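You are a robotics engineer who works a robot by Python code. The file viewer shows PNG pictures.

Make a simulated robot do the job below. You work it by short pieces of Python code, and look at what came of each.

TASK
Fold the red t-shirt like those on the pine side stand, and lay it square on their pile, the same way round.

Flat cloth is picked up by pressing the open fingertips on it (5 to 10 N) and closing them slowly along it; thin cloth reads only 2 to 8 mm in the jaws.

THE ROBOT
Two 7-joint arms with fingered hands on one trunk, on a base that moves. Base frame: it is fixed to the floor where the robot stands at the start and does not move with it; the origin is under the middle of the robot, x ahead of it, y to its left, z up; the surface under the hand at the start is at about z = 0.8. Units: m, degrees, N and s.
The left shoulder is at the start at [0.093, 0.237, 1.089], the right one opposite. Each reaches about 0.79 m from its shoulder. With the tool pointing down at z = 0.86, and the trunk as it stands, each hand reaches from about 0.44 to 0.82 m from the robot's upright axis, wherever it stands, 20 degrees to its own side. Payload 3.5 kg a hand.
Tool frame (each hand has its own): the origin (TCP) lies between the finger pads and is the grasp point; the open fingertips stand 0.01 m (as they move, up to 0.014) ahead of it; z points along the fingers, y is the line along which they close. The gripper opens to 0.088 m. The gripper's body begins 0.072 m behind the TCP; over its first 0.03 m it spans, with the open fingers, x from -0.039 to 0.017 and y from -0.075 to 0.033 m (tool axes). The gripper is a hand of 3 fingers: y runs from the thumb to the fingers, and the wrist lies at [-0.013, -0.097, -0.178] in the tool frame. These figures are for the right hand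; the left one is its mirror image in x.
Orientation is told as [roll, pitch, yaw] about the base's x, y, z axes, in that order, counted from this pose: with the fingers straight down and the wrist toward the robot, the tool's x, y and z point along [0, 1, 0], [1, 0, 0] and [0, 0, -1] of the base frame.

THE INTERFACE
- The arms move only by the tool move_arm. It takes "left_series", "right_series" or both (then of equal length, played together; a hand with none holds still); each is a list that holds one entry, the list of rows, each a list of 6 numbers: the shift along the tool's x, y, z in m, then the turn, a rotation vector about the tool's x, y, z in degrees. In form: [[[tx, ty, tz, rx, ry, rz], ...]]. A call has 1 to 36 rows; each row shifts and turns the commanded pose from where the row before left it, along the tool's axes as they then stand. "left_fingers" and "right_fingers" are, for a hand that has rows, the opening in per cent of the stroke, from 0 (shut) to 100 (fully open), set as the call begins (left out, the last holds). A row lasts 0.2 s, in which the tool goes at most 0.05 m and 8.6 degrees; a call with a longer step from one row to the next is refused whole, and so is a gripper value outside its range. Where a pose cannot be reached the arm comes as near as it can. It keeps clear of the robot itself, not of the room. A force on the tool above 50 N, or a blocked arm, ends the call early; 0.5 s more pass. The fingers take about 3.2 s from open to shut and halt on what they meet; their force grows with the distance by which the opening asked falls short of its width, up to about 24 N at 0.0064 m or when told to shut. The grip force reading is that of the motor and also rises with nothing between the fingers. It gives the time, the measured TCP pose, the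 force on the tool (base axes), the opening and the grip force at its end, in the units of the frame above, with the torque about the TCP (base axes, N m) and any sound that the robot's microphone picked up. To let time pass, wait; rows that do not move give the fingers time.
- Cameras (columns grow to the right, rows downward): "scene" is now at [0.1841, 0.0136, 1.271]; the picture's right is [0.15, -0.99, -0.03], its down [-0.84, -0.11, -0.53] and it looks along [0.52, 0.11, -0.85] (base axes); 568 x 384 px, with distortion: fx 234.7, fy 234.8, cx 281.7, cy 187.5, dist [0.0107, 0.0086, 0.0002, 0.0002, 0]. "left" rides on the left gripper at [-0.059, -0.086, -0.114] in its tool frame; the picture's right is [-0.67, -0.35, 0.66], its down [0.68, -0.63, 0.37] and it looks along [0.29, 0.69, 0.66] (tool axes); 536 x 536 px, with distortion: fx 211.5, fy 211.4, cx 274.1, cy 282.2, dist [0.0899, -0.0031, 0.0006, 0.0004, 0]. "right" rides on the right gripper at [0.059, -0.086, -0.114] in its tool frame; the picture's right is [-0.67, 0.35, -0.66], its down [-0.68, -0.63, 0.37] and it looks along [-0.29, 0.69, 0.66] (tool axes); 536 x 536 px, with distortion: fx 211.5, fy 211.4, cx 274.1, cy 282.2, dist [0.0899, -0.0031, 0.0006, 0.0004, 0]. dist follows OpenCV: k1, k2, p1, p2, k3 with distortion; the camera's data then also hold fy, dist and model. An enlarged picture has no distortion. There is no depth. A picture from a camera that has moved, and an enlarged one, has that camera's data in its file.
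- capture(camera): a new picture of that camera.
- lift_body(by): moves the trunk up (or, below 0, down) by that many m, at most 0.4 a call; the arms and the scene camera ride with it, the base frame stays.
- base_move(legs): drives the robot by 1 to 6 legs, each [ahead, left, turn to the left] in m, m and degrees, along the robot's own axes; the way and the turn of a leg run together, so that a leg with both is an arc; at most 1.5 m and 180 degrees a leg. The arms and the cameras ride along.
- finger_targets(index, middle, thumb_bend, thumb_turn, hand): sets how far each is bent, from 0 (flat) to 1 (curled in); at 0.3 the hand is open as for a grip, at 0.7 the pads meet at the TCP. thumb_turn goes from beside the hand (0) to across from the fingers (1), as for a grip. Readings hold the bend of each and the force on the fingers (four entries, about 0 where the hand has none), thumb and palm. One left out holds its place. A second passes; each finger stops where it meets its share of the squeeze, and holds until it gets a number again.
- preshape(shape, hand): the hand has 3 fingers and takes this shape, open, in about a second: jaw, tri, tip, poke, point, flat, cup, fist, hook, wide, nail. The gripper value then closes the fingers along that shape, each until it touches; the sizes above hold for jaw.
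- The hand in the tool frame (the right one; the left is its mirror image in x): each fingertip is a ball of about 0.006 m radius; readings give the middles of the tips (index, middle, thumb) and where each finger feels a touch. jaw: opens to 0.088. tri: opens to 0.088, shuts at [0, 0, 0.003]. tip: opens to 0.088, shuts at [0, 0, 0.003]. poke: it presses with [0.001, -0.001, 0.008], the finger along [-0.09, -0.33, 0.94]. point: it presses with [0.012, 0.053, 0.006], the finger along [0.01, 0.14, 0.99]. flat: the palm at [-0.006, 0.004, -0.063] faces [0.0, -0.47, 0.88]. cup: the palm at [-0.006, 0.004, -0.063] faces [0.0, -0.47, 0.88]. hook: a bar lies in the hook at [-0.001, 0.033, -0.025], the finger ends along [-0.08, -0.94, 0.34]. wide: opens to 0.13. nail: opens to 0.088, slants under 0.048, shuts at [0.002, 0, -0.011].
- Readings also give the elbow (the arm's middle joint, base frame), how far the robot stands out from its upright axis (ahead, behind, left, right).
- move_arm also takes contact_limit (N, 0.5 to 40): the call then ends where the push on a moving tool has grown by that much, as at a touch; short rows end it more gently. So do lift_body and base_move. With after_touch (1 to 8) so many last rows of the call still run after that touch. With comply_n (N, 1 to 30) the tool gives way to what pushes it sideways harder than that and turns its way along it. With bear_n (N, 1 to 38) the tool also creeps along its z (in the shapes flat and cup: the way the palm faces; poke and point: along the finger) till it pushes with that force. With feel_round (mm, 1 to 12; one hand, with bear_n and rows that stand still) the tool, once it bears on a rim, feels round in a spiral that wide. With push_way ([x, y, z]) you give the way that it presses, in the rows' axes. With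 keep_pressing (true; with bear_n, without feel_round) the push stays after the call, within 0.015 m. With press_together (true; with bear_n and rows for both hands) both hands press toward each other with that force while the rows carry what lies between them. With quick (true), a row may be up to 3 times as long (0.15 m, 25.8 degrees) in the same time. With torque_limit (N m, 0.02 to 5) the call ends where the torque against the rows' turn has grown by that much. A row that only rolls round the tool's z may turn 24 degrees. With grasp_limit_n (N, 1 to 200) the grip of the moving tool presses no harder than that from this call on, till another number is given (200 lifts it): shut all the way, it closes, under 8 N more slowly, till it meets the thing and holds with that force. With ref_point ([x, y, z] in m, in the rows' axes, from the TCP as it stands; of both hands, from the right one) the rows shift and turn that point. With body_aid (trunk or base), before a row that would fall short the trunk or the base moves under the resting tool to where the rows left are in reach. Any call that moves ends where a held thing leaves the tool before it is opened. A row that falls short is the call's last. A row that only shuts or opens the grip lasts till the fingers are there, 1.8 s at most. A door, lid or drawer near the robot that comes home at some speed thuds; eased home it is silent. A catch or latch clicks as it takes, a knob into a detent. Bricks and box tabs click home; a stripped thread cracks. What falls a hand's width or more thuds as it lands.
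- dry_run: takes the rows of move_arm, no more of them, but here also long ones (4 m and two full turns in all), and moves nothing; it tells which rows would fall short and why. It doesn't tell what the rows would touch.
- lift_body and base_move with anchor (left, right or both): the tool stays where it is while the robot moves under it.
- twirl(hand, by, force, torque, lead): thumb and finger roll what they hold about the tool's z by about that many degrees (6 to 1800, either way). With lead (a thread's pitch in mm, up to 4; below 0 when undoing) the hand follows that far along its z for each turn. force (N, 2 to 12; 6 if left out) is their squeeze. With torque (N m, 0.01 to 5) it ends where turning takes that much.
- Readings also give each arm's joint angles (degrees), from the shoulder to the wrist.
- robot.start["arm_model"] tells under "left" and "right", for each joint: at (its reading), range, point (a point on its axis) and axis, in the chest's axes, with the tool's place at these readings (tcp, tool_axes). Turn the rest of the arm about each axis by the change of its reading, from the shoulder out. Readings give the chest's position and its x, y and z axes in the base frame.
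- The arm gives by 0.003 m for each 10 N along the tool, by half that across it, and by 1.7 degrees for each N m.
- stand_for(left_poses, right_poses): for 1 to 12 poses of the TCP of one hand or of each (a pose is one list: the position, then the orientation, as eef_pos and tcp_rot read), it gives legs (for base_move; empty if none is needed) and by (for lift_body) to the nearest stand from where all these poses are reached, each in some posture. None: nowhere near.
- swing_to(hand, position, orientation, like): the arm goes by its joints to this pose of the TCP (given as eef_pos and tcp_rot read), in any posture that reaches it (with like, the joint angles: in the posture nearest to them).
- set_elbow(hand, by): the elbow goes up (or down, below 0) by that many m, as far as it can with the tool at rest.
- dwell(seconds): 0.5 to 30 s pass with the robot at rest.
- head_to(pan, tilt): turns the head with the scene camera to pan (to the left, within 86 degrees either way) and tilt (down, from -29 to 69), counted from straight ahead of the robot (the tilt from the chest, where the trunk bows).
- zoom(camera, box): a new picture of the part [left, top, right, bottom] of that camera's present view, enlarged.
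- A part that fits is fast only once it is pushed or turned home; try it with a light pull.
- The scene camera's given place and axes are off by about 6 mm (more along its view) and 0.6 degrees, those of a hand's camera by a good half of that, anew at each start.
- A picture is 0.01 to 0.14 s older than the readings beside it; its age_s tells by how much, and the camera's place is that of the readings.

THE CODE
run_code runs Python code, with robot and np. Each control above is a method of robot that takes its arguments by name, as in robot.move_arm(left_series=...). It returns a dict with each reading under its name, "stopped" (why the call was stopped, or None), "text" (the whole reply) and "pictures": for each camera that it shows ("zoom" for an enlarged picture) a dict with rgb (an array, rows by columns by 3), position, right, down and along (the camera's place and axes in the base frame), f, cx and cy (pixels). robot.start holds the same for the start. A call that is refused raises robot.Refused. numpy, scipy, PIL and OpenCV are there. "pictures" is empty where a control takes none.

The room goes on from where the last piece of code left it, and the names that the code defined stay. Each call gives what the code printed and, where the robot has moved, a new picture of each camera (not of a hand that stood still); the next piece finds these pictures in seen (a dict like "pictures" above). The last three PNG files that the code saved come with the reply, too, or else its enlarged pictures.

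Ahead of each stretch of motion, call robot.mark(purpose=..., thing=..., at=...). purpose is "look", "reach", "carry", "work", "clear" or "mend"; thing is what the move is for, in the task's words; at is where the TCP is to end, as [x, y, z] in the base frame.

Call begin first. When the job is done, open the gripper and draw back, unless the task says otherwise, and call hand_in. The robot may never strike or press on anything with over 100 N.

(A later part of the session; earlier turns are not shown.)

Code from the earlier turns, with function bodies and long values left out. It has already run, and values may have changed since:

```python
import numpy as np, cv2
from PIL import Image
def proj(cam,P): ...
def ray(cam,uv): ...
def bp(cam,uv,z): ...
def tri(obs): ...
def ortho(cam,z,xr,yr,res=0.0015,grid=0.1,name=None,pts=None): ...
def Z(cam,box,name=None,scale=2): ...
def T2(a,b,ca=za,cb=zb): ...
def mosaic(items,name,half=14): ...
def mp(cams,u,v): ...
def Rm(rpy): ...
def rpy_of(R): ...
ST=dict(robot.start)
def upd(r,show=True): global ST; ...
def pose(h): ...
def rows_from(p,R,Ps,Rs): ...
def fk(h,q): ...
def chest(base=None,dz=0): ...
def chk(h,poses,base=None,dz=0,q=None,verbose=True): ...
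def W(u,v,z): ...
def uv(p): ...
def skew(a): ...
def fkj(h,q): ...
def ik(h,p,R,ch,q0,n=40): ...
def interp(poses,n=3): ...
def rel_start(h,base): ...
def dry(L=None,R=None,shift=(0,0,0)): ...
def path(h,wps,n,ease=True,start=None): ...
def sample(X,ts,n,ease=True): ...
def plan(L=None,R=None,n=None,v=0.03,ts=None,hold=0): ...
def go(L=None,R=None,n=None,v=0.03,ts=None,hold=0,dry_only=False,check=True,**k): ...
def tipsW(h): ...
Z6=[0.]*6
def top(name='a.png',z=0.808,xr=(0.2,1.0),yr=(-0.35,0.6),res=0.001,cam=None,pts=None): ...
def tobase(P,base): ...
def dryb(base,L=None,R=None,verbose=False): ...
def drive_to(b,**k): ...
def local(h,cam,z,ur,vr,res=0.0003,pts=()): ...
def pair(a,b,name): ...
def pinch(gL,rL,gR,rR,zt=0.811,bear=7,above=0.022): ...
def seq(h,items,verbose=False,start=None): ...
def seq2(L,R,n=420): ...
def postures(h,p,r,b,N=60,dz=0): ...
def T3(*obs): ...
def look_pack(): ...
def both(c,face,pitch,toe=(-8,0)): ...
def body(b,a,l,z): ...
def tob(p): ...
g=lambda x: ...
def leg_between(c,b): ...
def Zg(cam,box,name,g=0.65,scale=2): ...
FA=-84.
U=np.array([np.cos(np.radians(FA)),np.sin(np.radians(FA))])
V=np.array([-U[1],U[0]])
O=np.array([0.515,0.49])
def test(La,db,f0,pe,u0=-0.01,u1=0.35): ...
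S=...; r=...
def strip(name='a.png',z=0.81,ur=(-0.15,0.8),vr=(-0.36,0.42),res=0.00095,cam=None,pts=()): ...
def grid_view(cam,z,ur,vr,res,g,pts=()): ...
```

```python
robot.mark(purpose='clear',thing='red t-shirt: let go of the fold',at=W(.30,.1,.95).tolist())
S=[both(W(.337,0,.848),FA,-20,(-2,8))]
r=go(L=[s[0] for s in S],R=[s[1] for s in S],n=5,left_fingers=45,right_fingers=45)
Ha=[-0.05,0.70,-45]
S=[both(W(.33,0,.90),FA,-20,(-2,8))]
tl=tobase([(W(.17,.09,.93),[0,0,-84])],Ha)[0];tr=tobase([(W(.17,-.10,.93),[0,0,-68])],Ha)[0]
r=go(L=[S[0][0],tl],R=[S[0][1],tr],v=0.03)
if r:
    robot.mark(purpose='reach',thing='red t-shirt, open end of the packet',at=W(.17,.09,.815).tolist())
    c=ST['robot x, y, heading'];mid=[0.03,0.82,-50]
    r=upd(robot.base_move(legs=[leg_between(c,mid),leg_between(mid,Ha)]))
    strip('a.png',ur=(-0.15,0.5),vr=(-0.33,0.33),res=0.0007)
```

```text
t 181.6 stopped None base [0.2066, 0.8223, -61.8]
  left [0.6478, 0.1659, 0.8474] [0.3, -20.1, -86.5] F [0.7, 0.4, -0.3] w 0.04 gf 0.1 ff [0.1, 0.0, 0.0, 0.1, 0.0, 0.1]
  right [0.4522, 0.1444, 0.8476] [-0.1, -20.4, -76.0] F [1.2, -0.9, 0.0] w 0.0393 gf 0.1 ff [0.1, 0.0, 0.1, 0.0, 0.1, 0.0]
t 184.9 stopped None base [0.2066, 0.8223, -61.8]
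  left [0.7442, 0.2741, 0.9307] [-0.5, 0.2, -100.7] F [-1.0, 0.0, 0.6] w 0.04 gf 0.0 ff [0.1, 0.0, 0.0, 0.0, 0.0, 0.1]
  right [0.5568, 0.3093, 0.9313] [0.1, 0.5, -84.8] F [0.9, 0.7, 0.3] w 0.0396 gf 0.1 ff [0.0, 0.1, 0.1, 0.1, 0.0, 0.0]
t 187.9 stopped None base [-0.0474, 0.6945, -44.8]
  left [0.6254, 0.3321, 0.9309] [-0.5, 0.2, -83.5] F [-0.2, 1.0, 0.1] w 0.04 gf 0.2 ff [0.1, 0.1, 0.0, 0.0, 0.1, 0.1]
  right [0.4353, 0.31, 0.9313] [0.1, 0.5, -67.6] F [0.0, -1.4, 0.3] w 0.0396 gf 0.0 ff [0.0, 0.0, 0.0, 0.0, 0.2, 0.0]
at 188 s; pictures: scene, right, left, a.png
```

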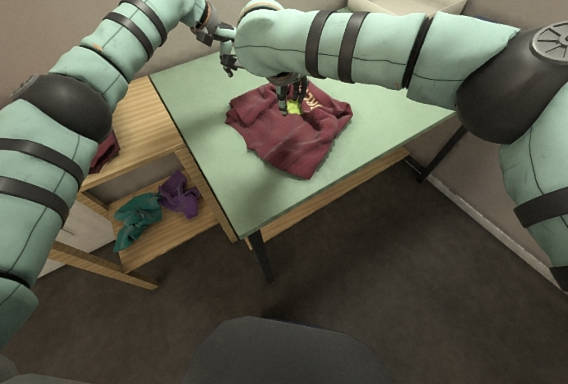

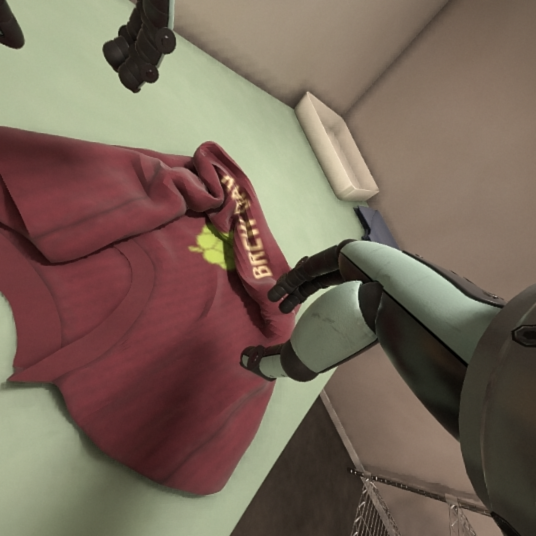

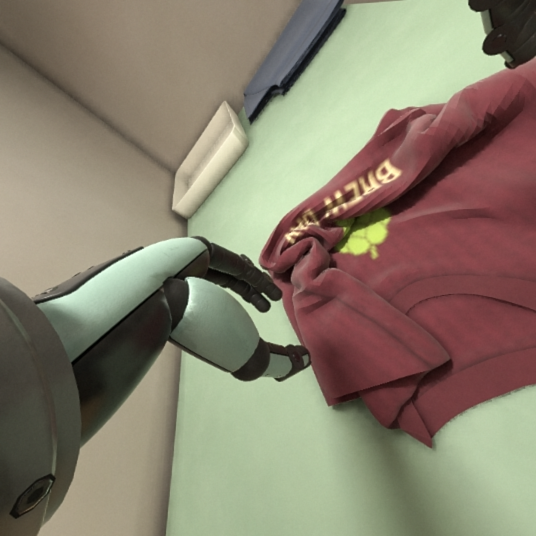

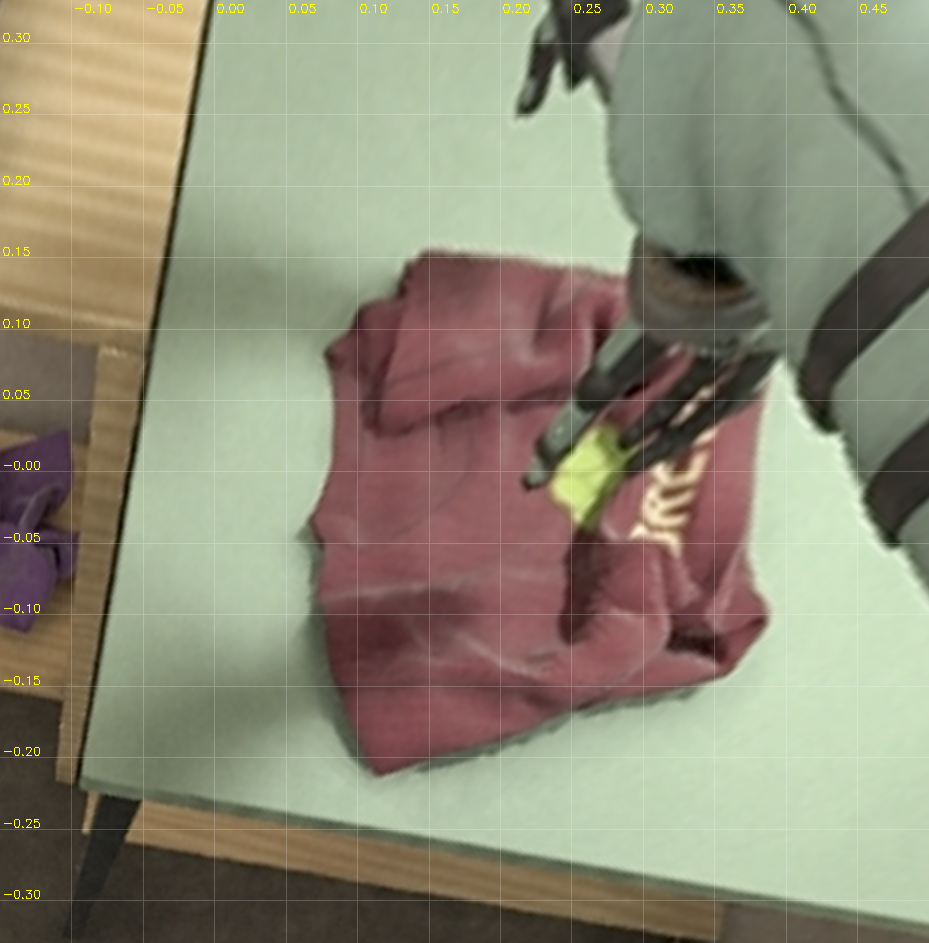

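```python
robot.mark(purpose='mend',thing='red t-shirt: draw the bunched packet straight',at=W(.085,.085,.818).tolist())
r=go(L=[(W(.175,.085,.85),[0,0,-84]),(W(.175,.085,.821),[0,0,-84])],R=[(W(.175,-.095,.85),[0,0,-68]),(W(.175,-.095,.820),[0,0,-68])],v=0.02)
if r:
    kw={}
    for h in ('left','right'):
        p,R=pose(h);d=R.T@np.r_[-0.0075*U,0]
        kw[h+'_series']=[[Z6]*3+[[float(d[0]),float(d[1]),0,0,0,0]]*12]
    t=robot.dry_run(**kw)['text'];print(t[:200])
    if t.startswith('every'):
        r=upd(robot.move_arm(**kw,bear_n=4))
        strip('a.png',ur=(-0.15,0.5),vr=(-0.33,0.33),res=0.0007)
```

```text
t 189.9 stopped None base [-0.0474, 0.6946, -44.8]
  left [0.6179, 0.3246, 0.8217] [-0.1, -0.2, -83.9] F [0.3, 0.0, 5.9] w 0.0398 gf 0.0 ff [0.0, 0.0, 0.1, 0.0, 0.1, 0.0]
  right [0.4386, 0.307, 0.8203] [0.2, 0.1, -68.0] F [-0.8, -0.4, 0.4] w 0.0396 gf 0.1 ff [0.0, 0.0, 0.1, 0.0, 0.1, 0.0]
every row is in reach
left fingertips at the last pose, as now bent (base frame): [[0.606, 0.389, 0.818], [0.62, 0.389, 0.818], [0.605, 0.44, 0.819]]
right fingertips at the last pose, as now bent (ba
t 193.4 stopped None base [-0.0474, 0.6946, -44.8]
  left [0.6073, 0.4147, 0.8217] [0.1, 0.0, -83.9] F [-0.1, -2.6, 3.5] w 0.0391 gf 0.0 ff [0.0, 0.1, 0.0, 0.0, 0.1, 0.0]
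  right [0.4296, 0.3958, 0.8148] [0.1, -0.2, -68.0] F [-1.8, -1.2, 2.7] w 0.0398 gf 0.0 ff [0.1, 0.0, 0.1, 0.0, 0.0, 0.0]
at 193 s; pictures: scene, right, left, a.png
```

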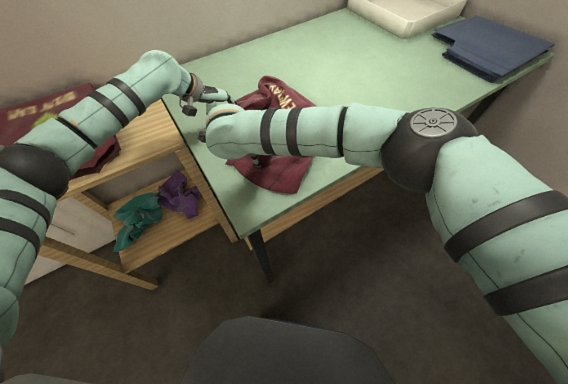

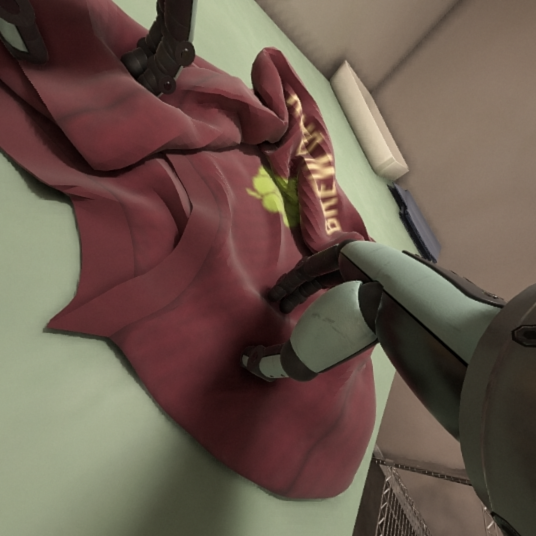

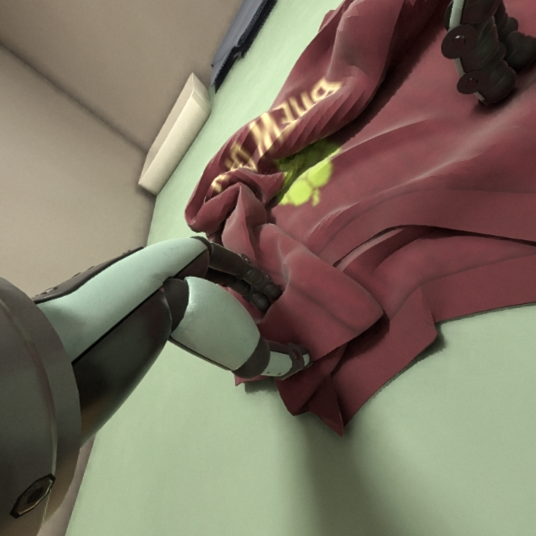

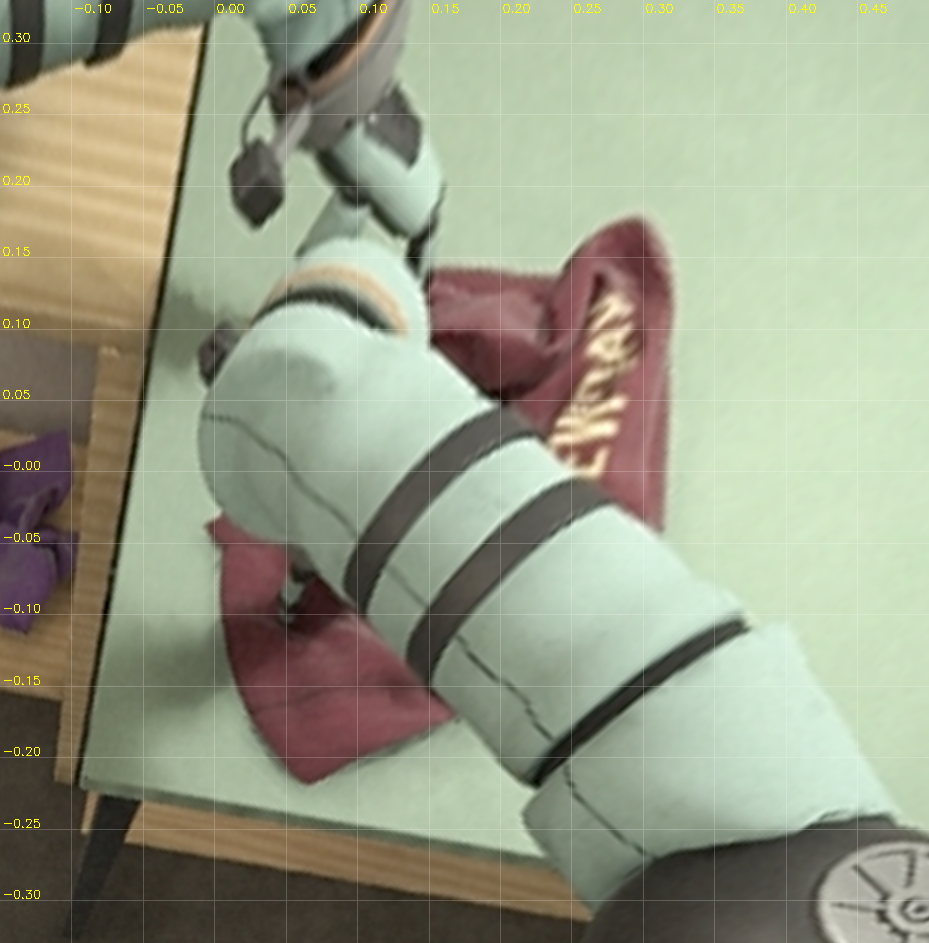

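```python
robot.mark(purpose='reach',thing='red t-shirt, both sleeves',at=W(.07,.15,.812).tolist())
r=go(L=[(W(.085,.09,.86),[0,0,-84]),(W(.08,.15,.90),[0,0,-84])],R=[(W(.085,-.10,.855),[0,0,-68]),(W(.07,-.19,.90),[0,0,-60])],v=0.025,left_fingers=52,right_fingers=52)
if r:
    Zg('scene',[190,70,370,200],'a.png')
    cl=robot.capture(camera='left')['pictures']['left'];cr=robot.capture(camera='right')['pictures']['right']
    pair(grid_view(cl,0.815,(-.04,.2),(-.02,.22),.0004,.02,tipsW('left')),grid_view(cr,0.81,(-.04,.2),(-.26,-.02),.0004,.02,tipsW('right')),'b.png')
```

```text
t 196.0 stopped None base [-0.0474, 0.6946, -44.8]
  left [0.6726, 0.4256, 0.8988] [0.1, 0.2, -84.0] F [-1.2, 0.6, 1.0] w 0.046 gf 0.1 ff [0.0, 0.0, 0.0, 0.0, 0.0, 0.0]
  right [0.3331, 0.4005, 0.899] [-0.1, 0.2, -60.0] F [0.5, 0.2, 0.2] w 0.0446 gf 0.1 ff [0.1, 0.1, 0.0, 0.1, 0.0, 0.0]
at 196 s; pictures: scene, right, left, a.png, b.png
```

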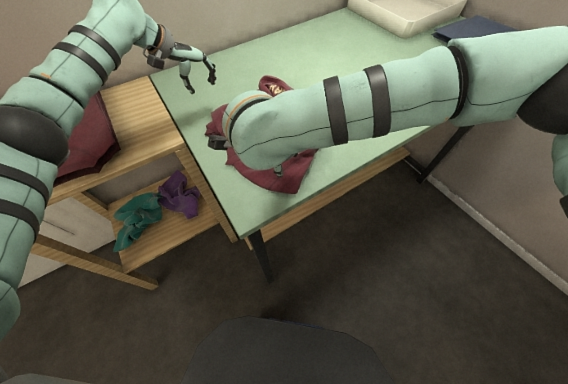

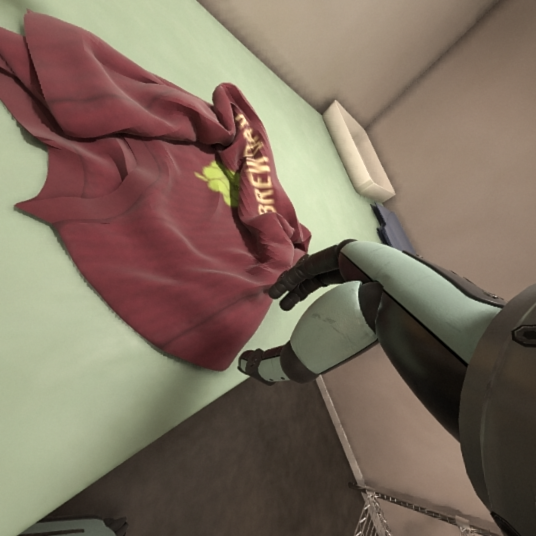

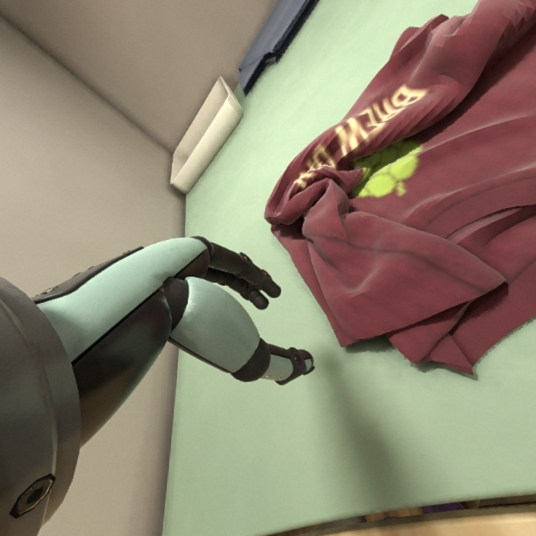

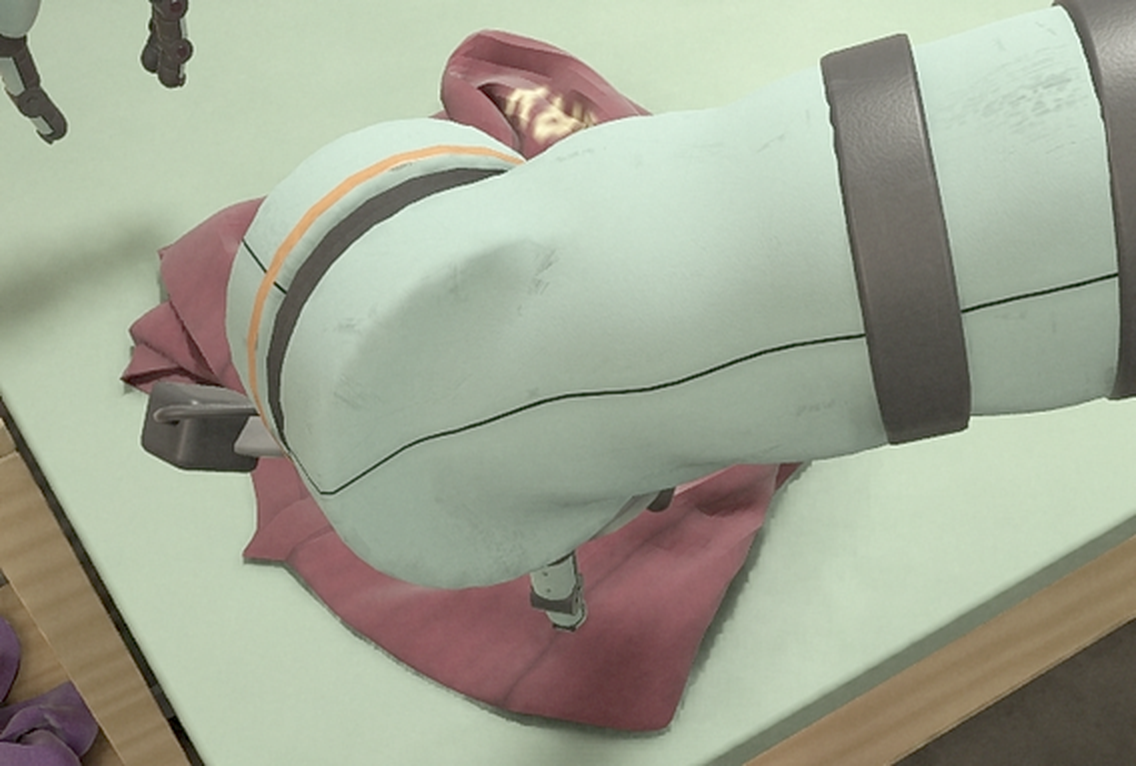

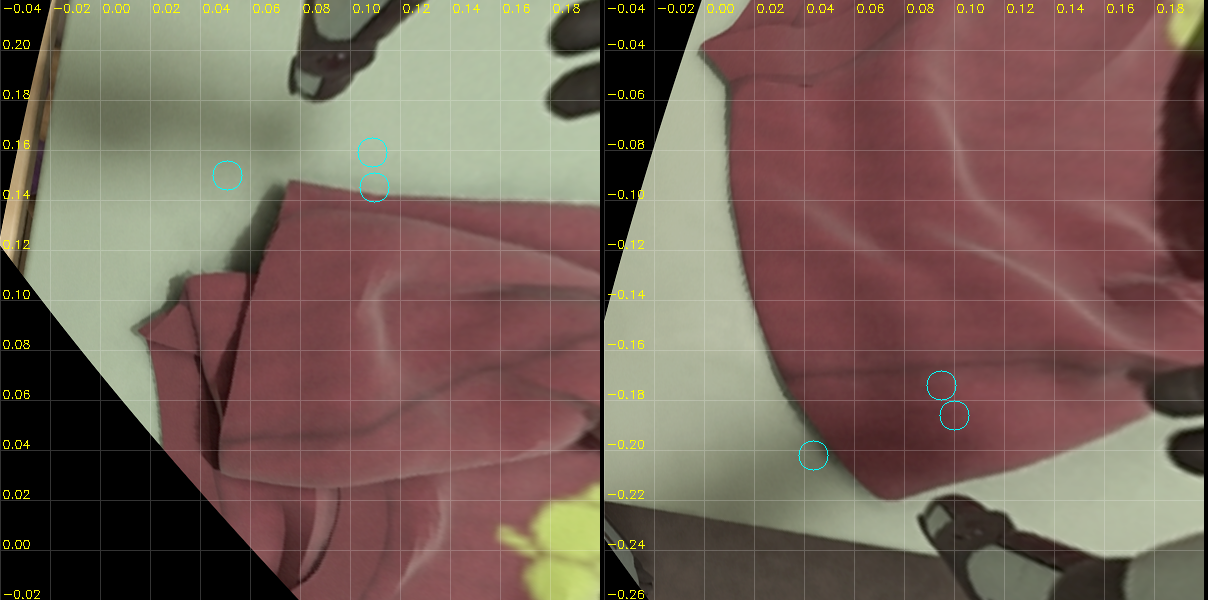

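```python
zl=Zg('left',[300,230,520,400],'a.png');zr=Zg('right',[0,0,170,170],'b.png')
```

```text
at 196 s; pictures: a.png, b.png
```

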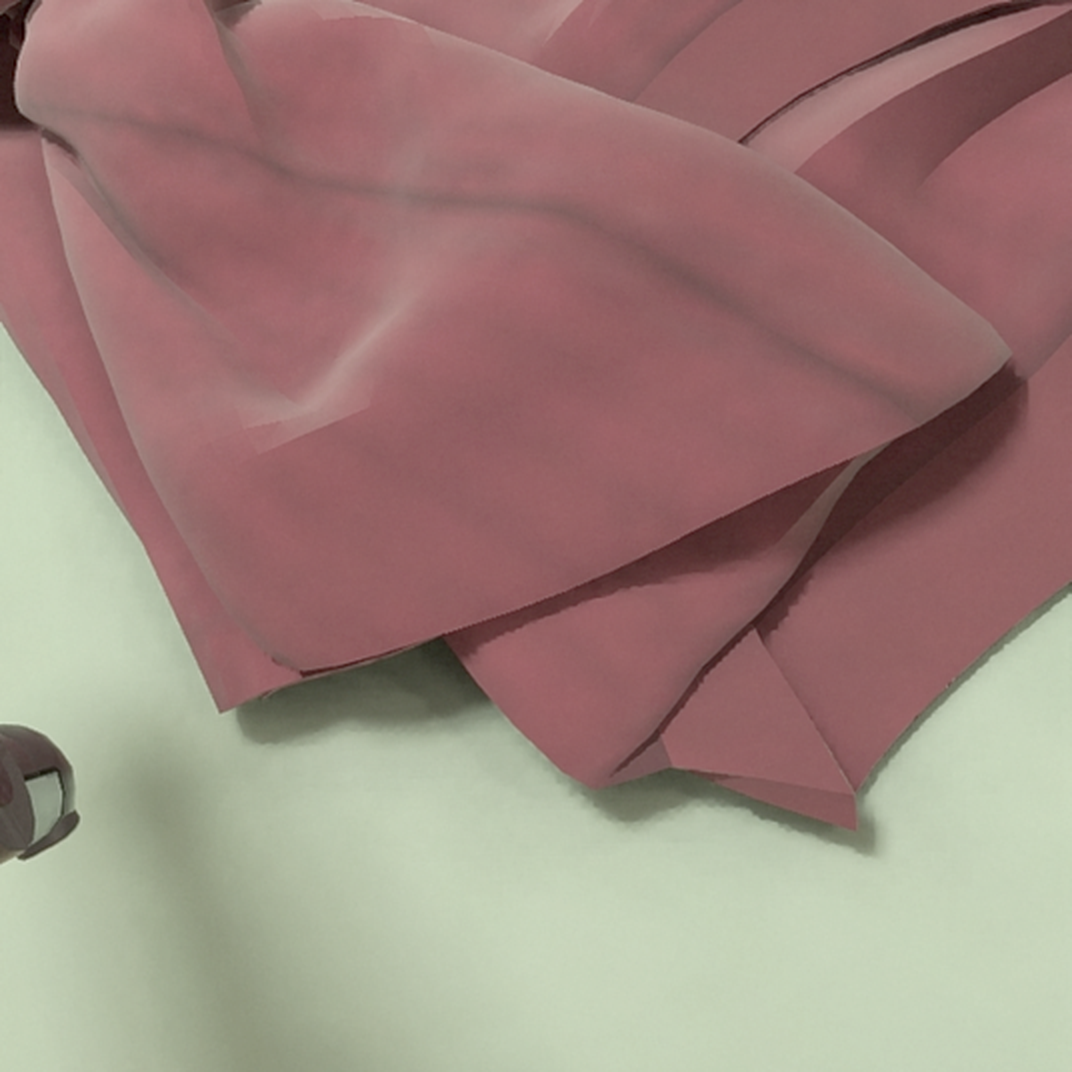

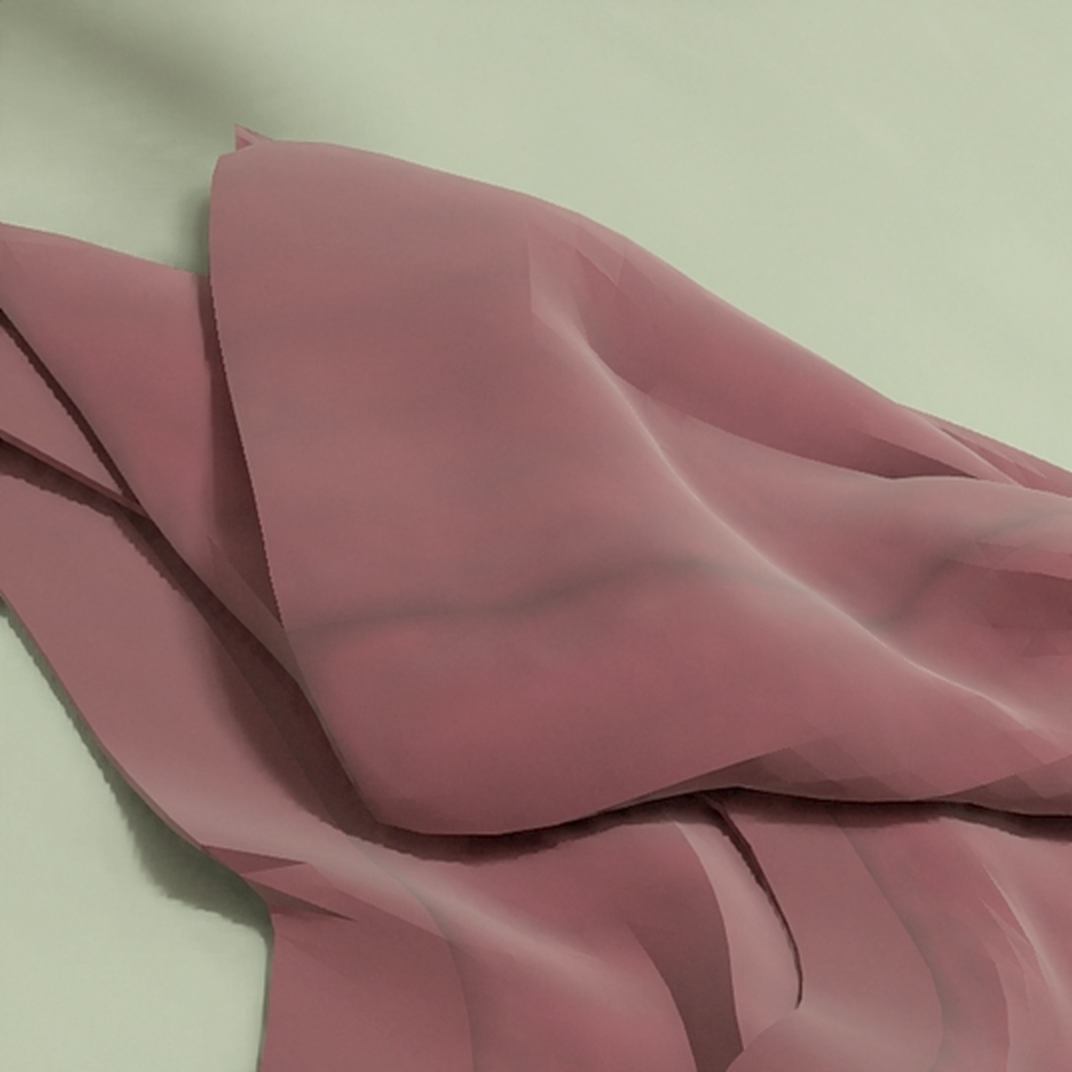

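```python
gL=W(.027,.094,.811);gR=W(.082,-.196,.811)
robot.mark(purpose='reach',thing='red t-shirt, left shoulder point and right sleeve',at=gL.tolist())
r=go(L=[(gL+[0,0,.034],[0,0,-84])],R=[(gR+[0,0,.034],[0,0,-60])],v=0.02,left_fingers=37,right_fingers=52)
if r:
    cl=robot.capture(camera='left')['pictures']['left'];cr=robot.capture(camera='right')['pictures']['right']
    pair(grid_view(cl,0.811,(-.04,.12),(.02,.18),.00028,.02,tipsW('left')),grid_view(cr,0.81,(0,.16),(-.26,-.1),.00028,.02,tipsW('right')),'b.png')
    Zg('left',[230,240,400,410],'a.png',scale=1)
cur=ST['robot x, y, heading']
def test(Hc,yl,yr,ue=0.70):
    d=np.array(Hc[:2])-cur[:2];du=d@U;dv=d@V
    L=[(cur,gL,[0,0,-84]),(cur,W(.06,.10,.92),[0,-5,-84]),(cur,W(.16,.11,1.03),[0,-10,yl]),(Hc,W(.16+du,.11+dv,1.03),[0,-10,yl]),(Hc,W(ue-.06,.125,.92),[0,-5,yl]),(Hc,W(ue,.125,.84),[0,0,yl])]
    R=[(cur,gR,[0,0,-60]),(cur,W(.10,-.2,.89),[0,-5,-60]),(cur,W(.19,-.22,.99),[0,-10,yr]),(Hc,W(.19+du,-.22+dv,.99),[0,-10,yr]),(Hc,W(ue-.1,-.225,.9),[0,-5,yr]),(Hc,W(ue-.06,-.225,.84),[0,0,yr])]
    print(Hc,round(du,3),round(dv,3),seq2(L,R,200))
test([0.0,0.30,-45],-84,-65);test([0.0,0.22,-45],-84,-65);test([0.0,0.26,-45],-84,-70)
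```

```text
t 198.2 stopped None base [-0.0474, 0.6946, -44.8]
  left [0.612, 0.4731, 0.8442] [-0.1, -0.2, -83.9] F [-0.3, 0.3, 0.1] w 0.0308 gf 0.1 ff [0.0, 0.0, 0.0, 0.1, 0.1, 0.0]
  right [0.3285, 0.3879, 0.8445] [0.0, -0.1, -60.0] F [-0.1, 0.5, -0.6] w 0.0446 gf 0.1 ff [0.1, 0.1, 0.0, 0.1, 0.0, 0.1]
[0.0, 0.3, -45] 0.397 0.006 left hand would fall short: row 5, 6 (row 5: the arm is stretched; short by 0.079 m and 3.0 degrees; no clear posture reaches the last pose from here; it does with the base 0.1 m ahead and 0.0 to the 
[0.0, 0.22, -45] 0.477 -0.002 left hand would fall short: row 6 (row 6: the arm is stretched; short by 0.086 m and 4.0 degrees; the last pose is in reach with the trunk moved by -0.1 m; with body_aid the robot looks for a place fr
[0.0, 0.26, -45] 0.437 0.002 left hand would fall short: row 5, 6 (row 5: the arm is stretched; short by 0.039 m and 2.0 degrees; no clear posture reaches the last pose from here; it does with the base 0.1 m ahead and 0.0 to the
at 198 s; pictures: scene, right, left, b.png, a.png
```

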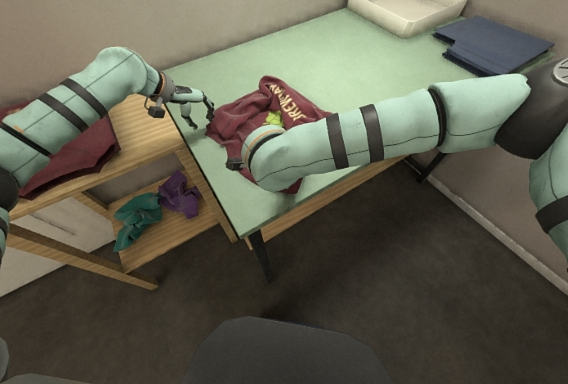

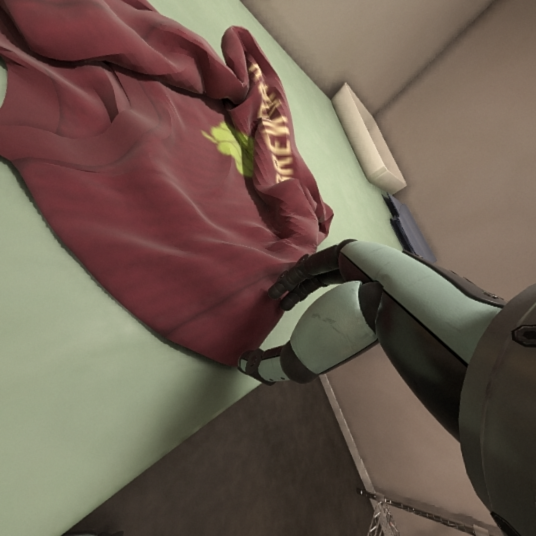

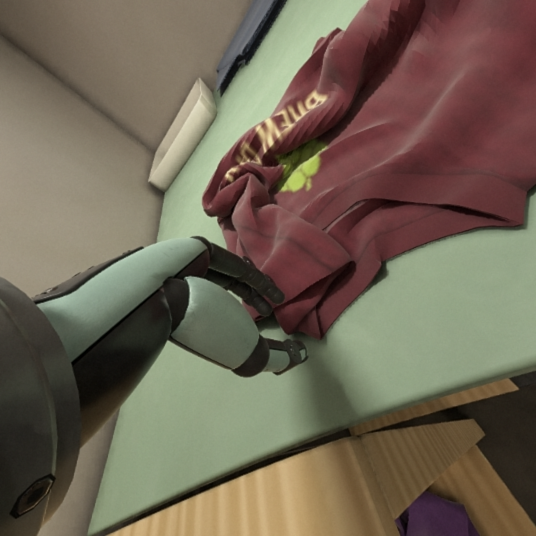

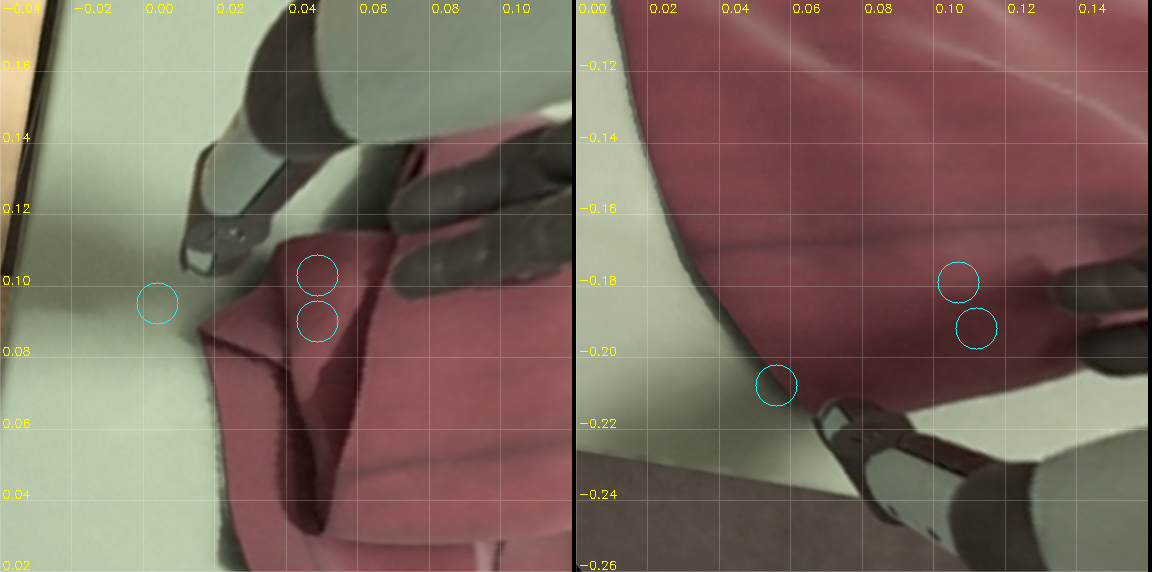

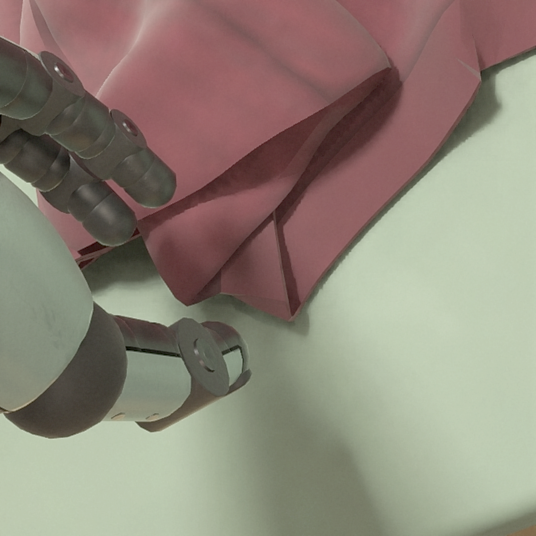

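```python
def test(du,ue=0.70,pe=-15):
    Hc=[cur[0]+du*U[0],cur[1]+du*U[1],cur[2]]
    L=[(cur,gL,[0,0,-84]),(cur,W(.05,.11,.92),[0,-5,-84]),(cur,W(.10,.15,1.01),[0,-10,-84]),(Hc,W(.10+du,.15,1.01),[0,-10,-84]),(Hc,W(ue-.03,.135,.92),[0,pe,-84]),(Hc,W(ue,.125,.84),[0,pe,-84])]
    R=[(cur,gR,[0,0,-60]),(cur,W(.10,-.2,.89),[0,-5,-60]),(cur,W(.13,-.185,.96),[0,-10,-65]),(Hc,W(.13+du,-.185,.96),[0,-10,-65]),(Hc,W(ue-.07,-.21,.89),[0,-5,-65]),(Hc,W(ue-.07,-.22,.84),[0,0,-65])]
    print(np.round(Hc,3),seq2(L,R,200))
test(.52);test(.54)
gL=W(.0235,.090,.811);gR=W(.084,-.194,.811)
robot.mark(purpose='mend',thing='red t-shirt: pinch the shoulder and sleeve to open it out',at=gL.tolist())
r=pinch(gL,[0,0,-84],gR,[0,0,-60])
if r and r['left_grip_force']>15:
    r=go(L=[(W(.026,.092,.84),[0,0,-84]),(W(.045,.108,.90),[0,-4,-84])],R=[(W(.086,-.194,.835),[0,0,-60]),(W(.098,-.192,.875),[0,-4,-61])],v=0.015)
```

```text
[ 7.00e-03  1.77e-01 -4.48e+01] every row is in reach
[ 9.00e-03  1.58e-01 -4.48e+01] every row is in reach
t 199.5 stopped None base [-0.0474, 0.6946, -44.8]
  left [0.6066, 0.4762, 0.8152] [-0.1, -0.3, -83.9] F [-0.2, -1.2, 1.5] w 0.0311 gf 0.0 ff [0.0, 0.1, 0.1, 0.0, 0.0, 0.0]
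  right [0.331, 0.3863, 0.8164] [0.1, -0.4, -60.0] F [0.9, 0.7, 5.0] w 0.0451 gf 0.1 ff [0.1, 0.1, 0.0, 0.0, 0.1, 0.1]
t 201.0 stopped None base [-0.0474, 0.6946, -44.8]
  left [0.6067, 0.4754, 0.8133] [0.0, -0.6, -83.9] F [0.1, -0.4, 7.7] w 0.0315 gf 0.1 ff [0.0, 0.0, 0.0, 0.0, 0.1, 0.0]
  right [0.3312, 0.3867, 0.8156] [0.2, -0.6, -60.0] F [0.6, 0.8, 6.1] w 0.0455 gf 0.1 ff [0.0, 0.1, 0.1, 0.0, 0.0, 0.1]
t 204.4 stopped None base [-0.0474, 0.6946, -44.8]
  left [0.6063, 0.475, 0.8126] [0.0, -0.1, -84.3] F [1.0, -1.2, 6.9] w 0.0 gf 23.6 ff [0.1, 0.0, 0.1, 0.0, 0.1, 0.0]
  right [0.3312, 0.3865, 0.8147] [0.1, -0.4, -59.9] F [0.0, 0.8, 6.7] w 0.0 gf 23.8 ff [0.1, 0.1, 0.1, 0.0, 0.0, 0.1]
t 206.5 stopped None base [-0.0474, 0.6946, -44.8]
  left [0.6279, 0.4574, 0.8972] [0.0, -4.1, -83.9] F [-1.2, 0.5, -0.6] w 0.0 gf 2.8 ff [0.0, 0.0, 0.0, 0.0, 0.0, 0.0]
  right [0.3346, 0.3724, 0.8725] [-0.2, -3.4, -61.2] F [0.4, 0.5, -0.2] w 0.0 gf 23.9 ff [0.0, 0.0, 0.0, 0.0, 0.0, 0.1]
at 206 s; pictures: scene, right, left
```

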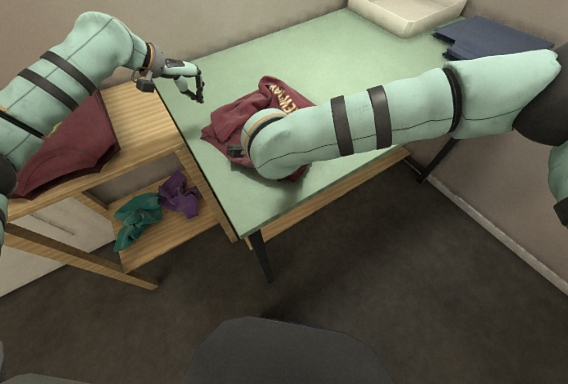

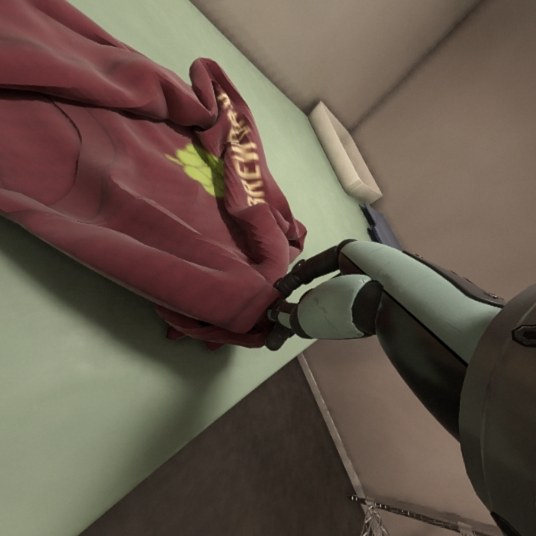

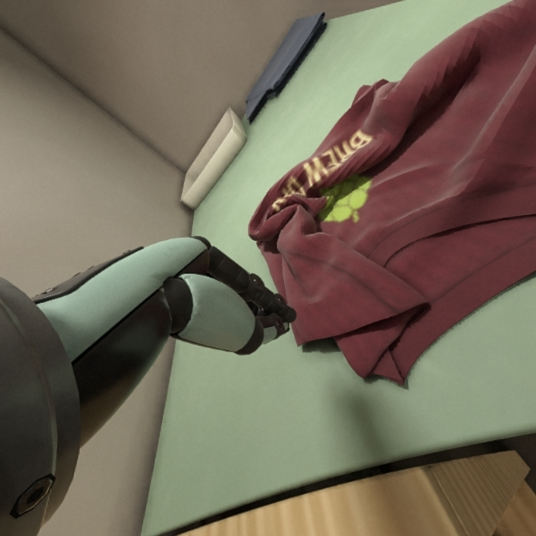

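```python
print(ST['left_fingertips'],ST['right_fingertips'])
zl=Zg('left',[270,220,500,410],'a.png');zr=Zg('right',[110,230,330,400],'b.png')
cl=robot.capture(camera='left')['pictures']['left'];cs=robot.capture(camera='scene')['pictures']['scene']
pair(grid_view(cl,0.811,(-.04,.16),(-.04,.18),.00035,.02),grid_view(cs,0.811,(-.04,.16),(-.04,.18),.00035,.02),'c.png')
```

```text
[[-0.0067, 0.002, 0.0041], [0.0103, 0.0014, 0.0028], [0.0027, -0.0012, 0.0004]] [[0.0058, 0.0187, 0.0033], [-0.0079, -0.0112, -0.002], [0.0008, 0.0101, -0.0024]]
at 206 s; pictures: a.png, b.png, c.png
```

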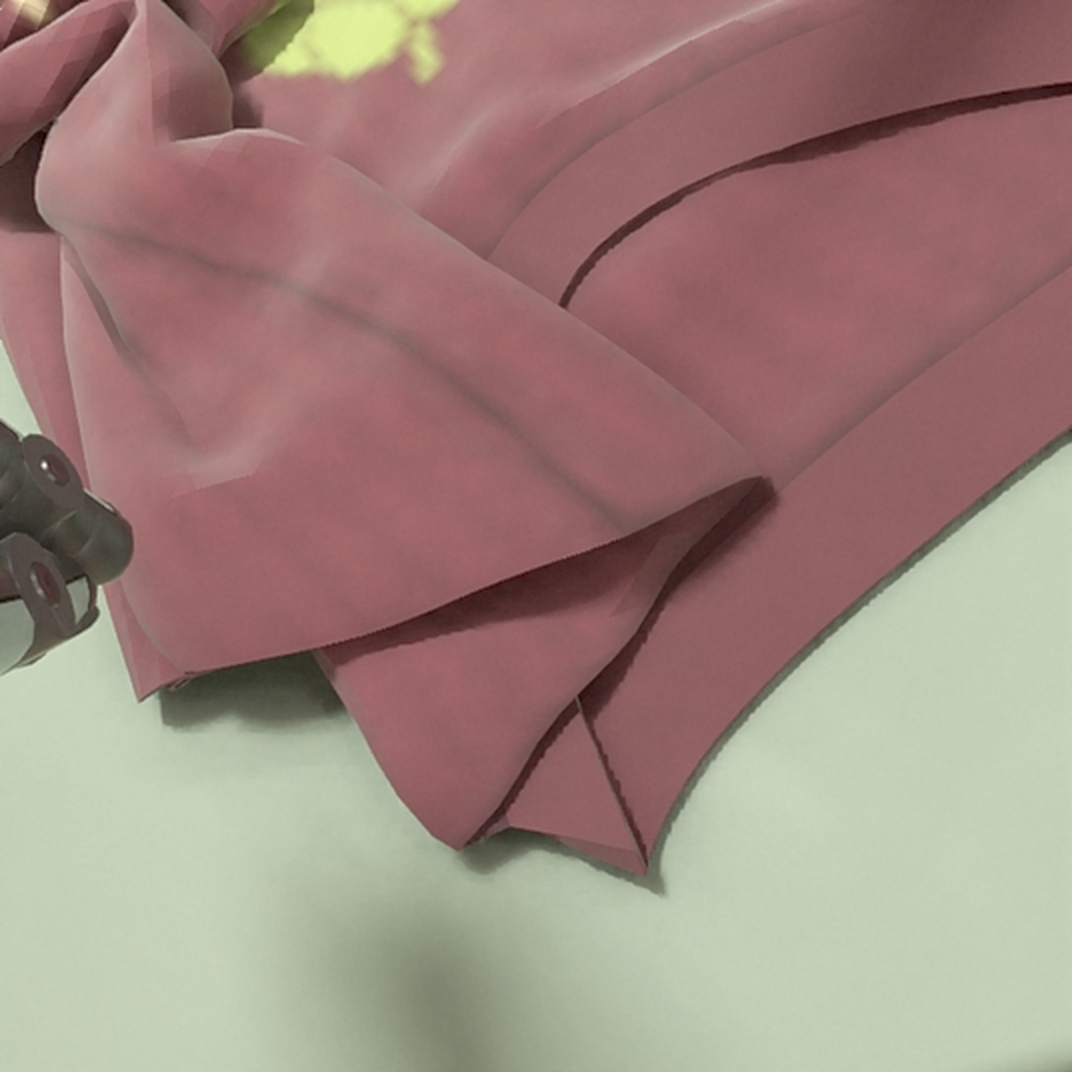

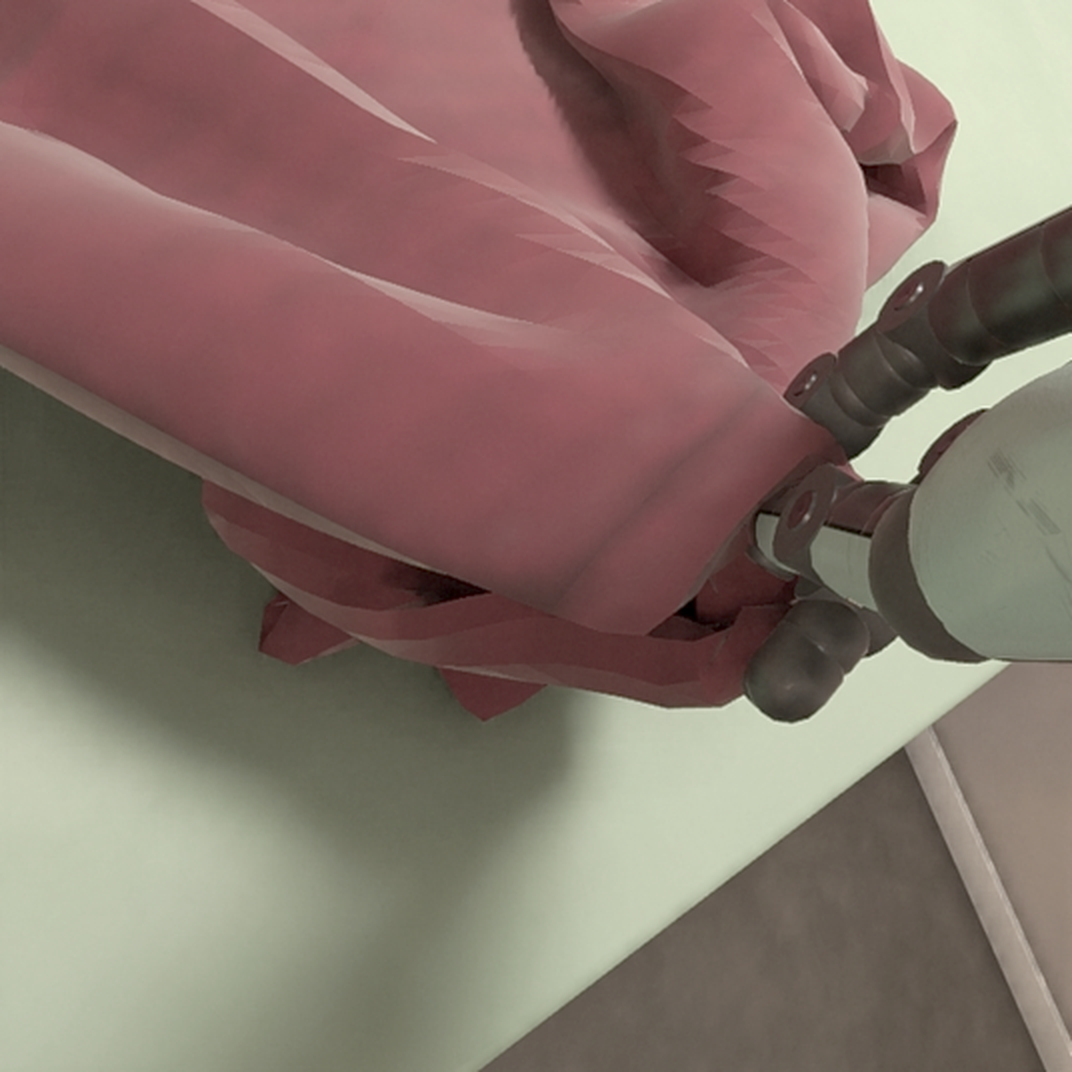

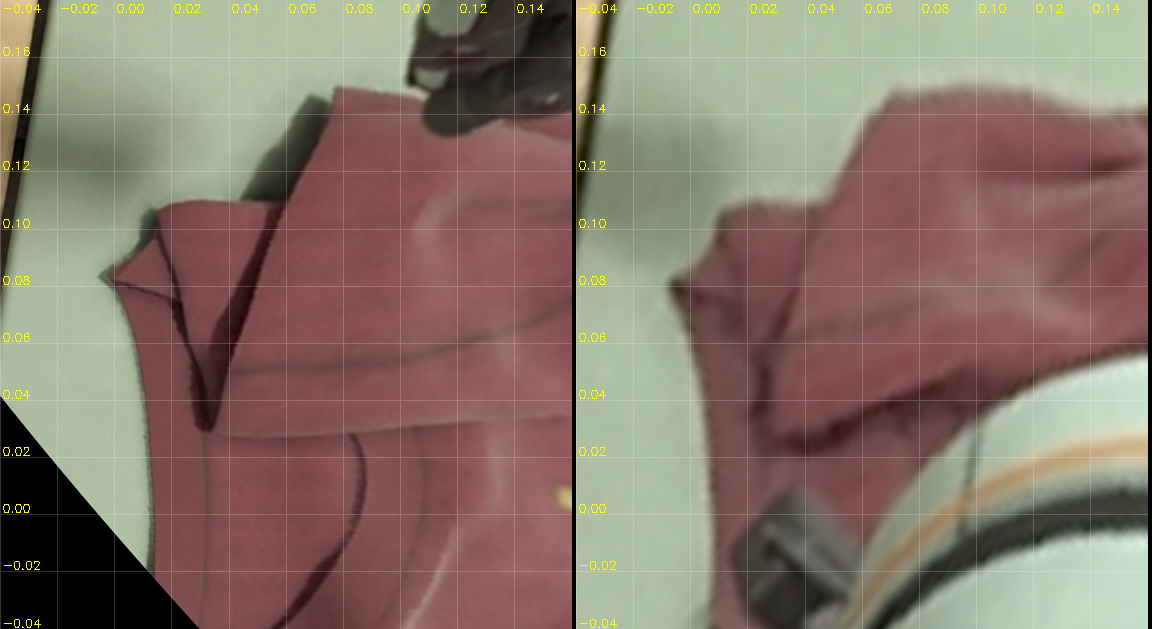

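```python
gL=W(.020,.0735,.811)
robot.mark(purpose='mend',thing='red t-shirt: pinch the left shoulder point again',at=gL.tolist())
r=go(L=[(gL+[0,0,.036],[0,0,-15])],v=0.02,left_fingers=44)
if r:
    cl=robot.capture(camera='left')['pictures']['left']
    Image.fromarray(grid_view(cl,0.811,(-.04,.12),(.0,.16),.00028,.02,tipsW('left'))).save('b.png');print(ST['left_fingertips'])
```

```text
t 209.7 stopped None base [-0.0474, 0.6946, -44.8]
  left [0.5902, 0.4774, 0.8468] [0.0, -0.2, -15.1] F [-0.3, 0.5, 0.5] w 0.0382 gf 0.2 ff [0.0, 0.1, 0.0, 0.0, 0.0, 0.0]
  right [0.3346, 0.3723, 0.8722] [-0.2, -3.4, -61.2] F [0.4, 0.6, -0.3] w 0.0 gf 24.0 ff [0.0, 0.1, 0.0, 0.1, 0.1, 0.0]
[[-0.005, 0.0255, 0.0043], [0.0087, 0.0259, 0.0042], [-0.0001, -0.0266, 0.0027]]
at 210 s; pictures: scene, left, b.png
```

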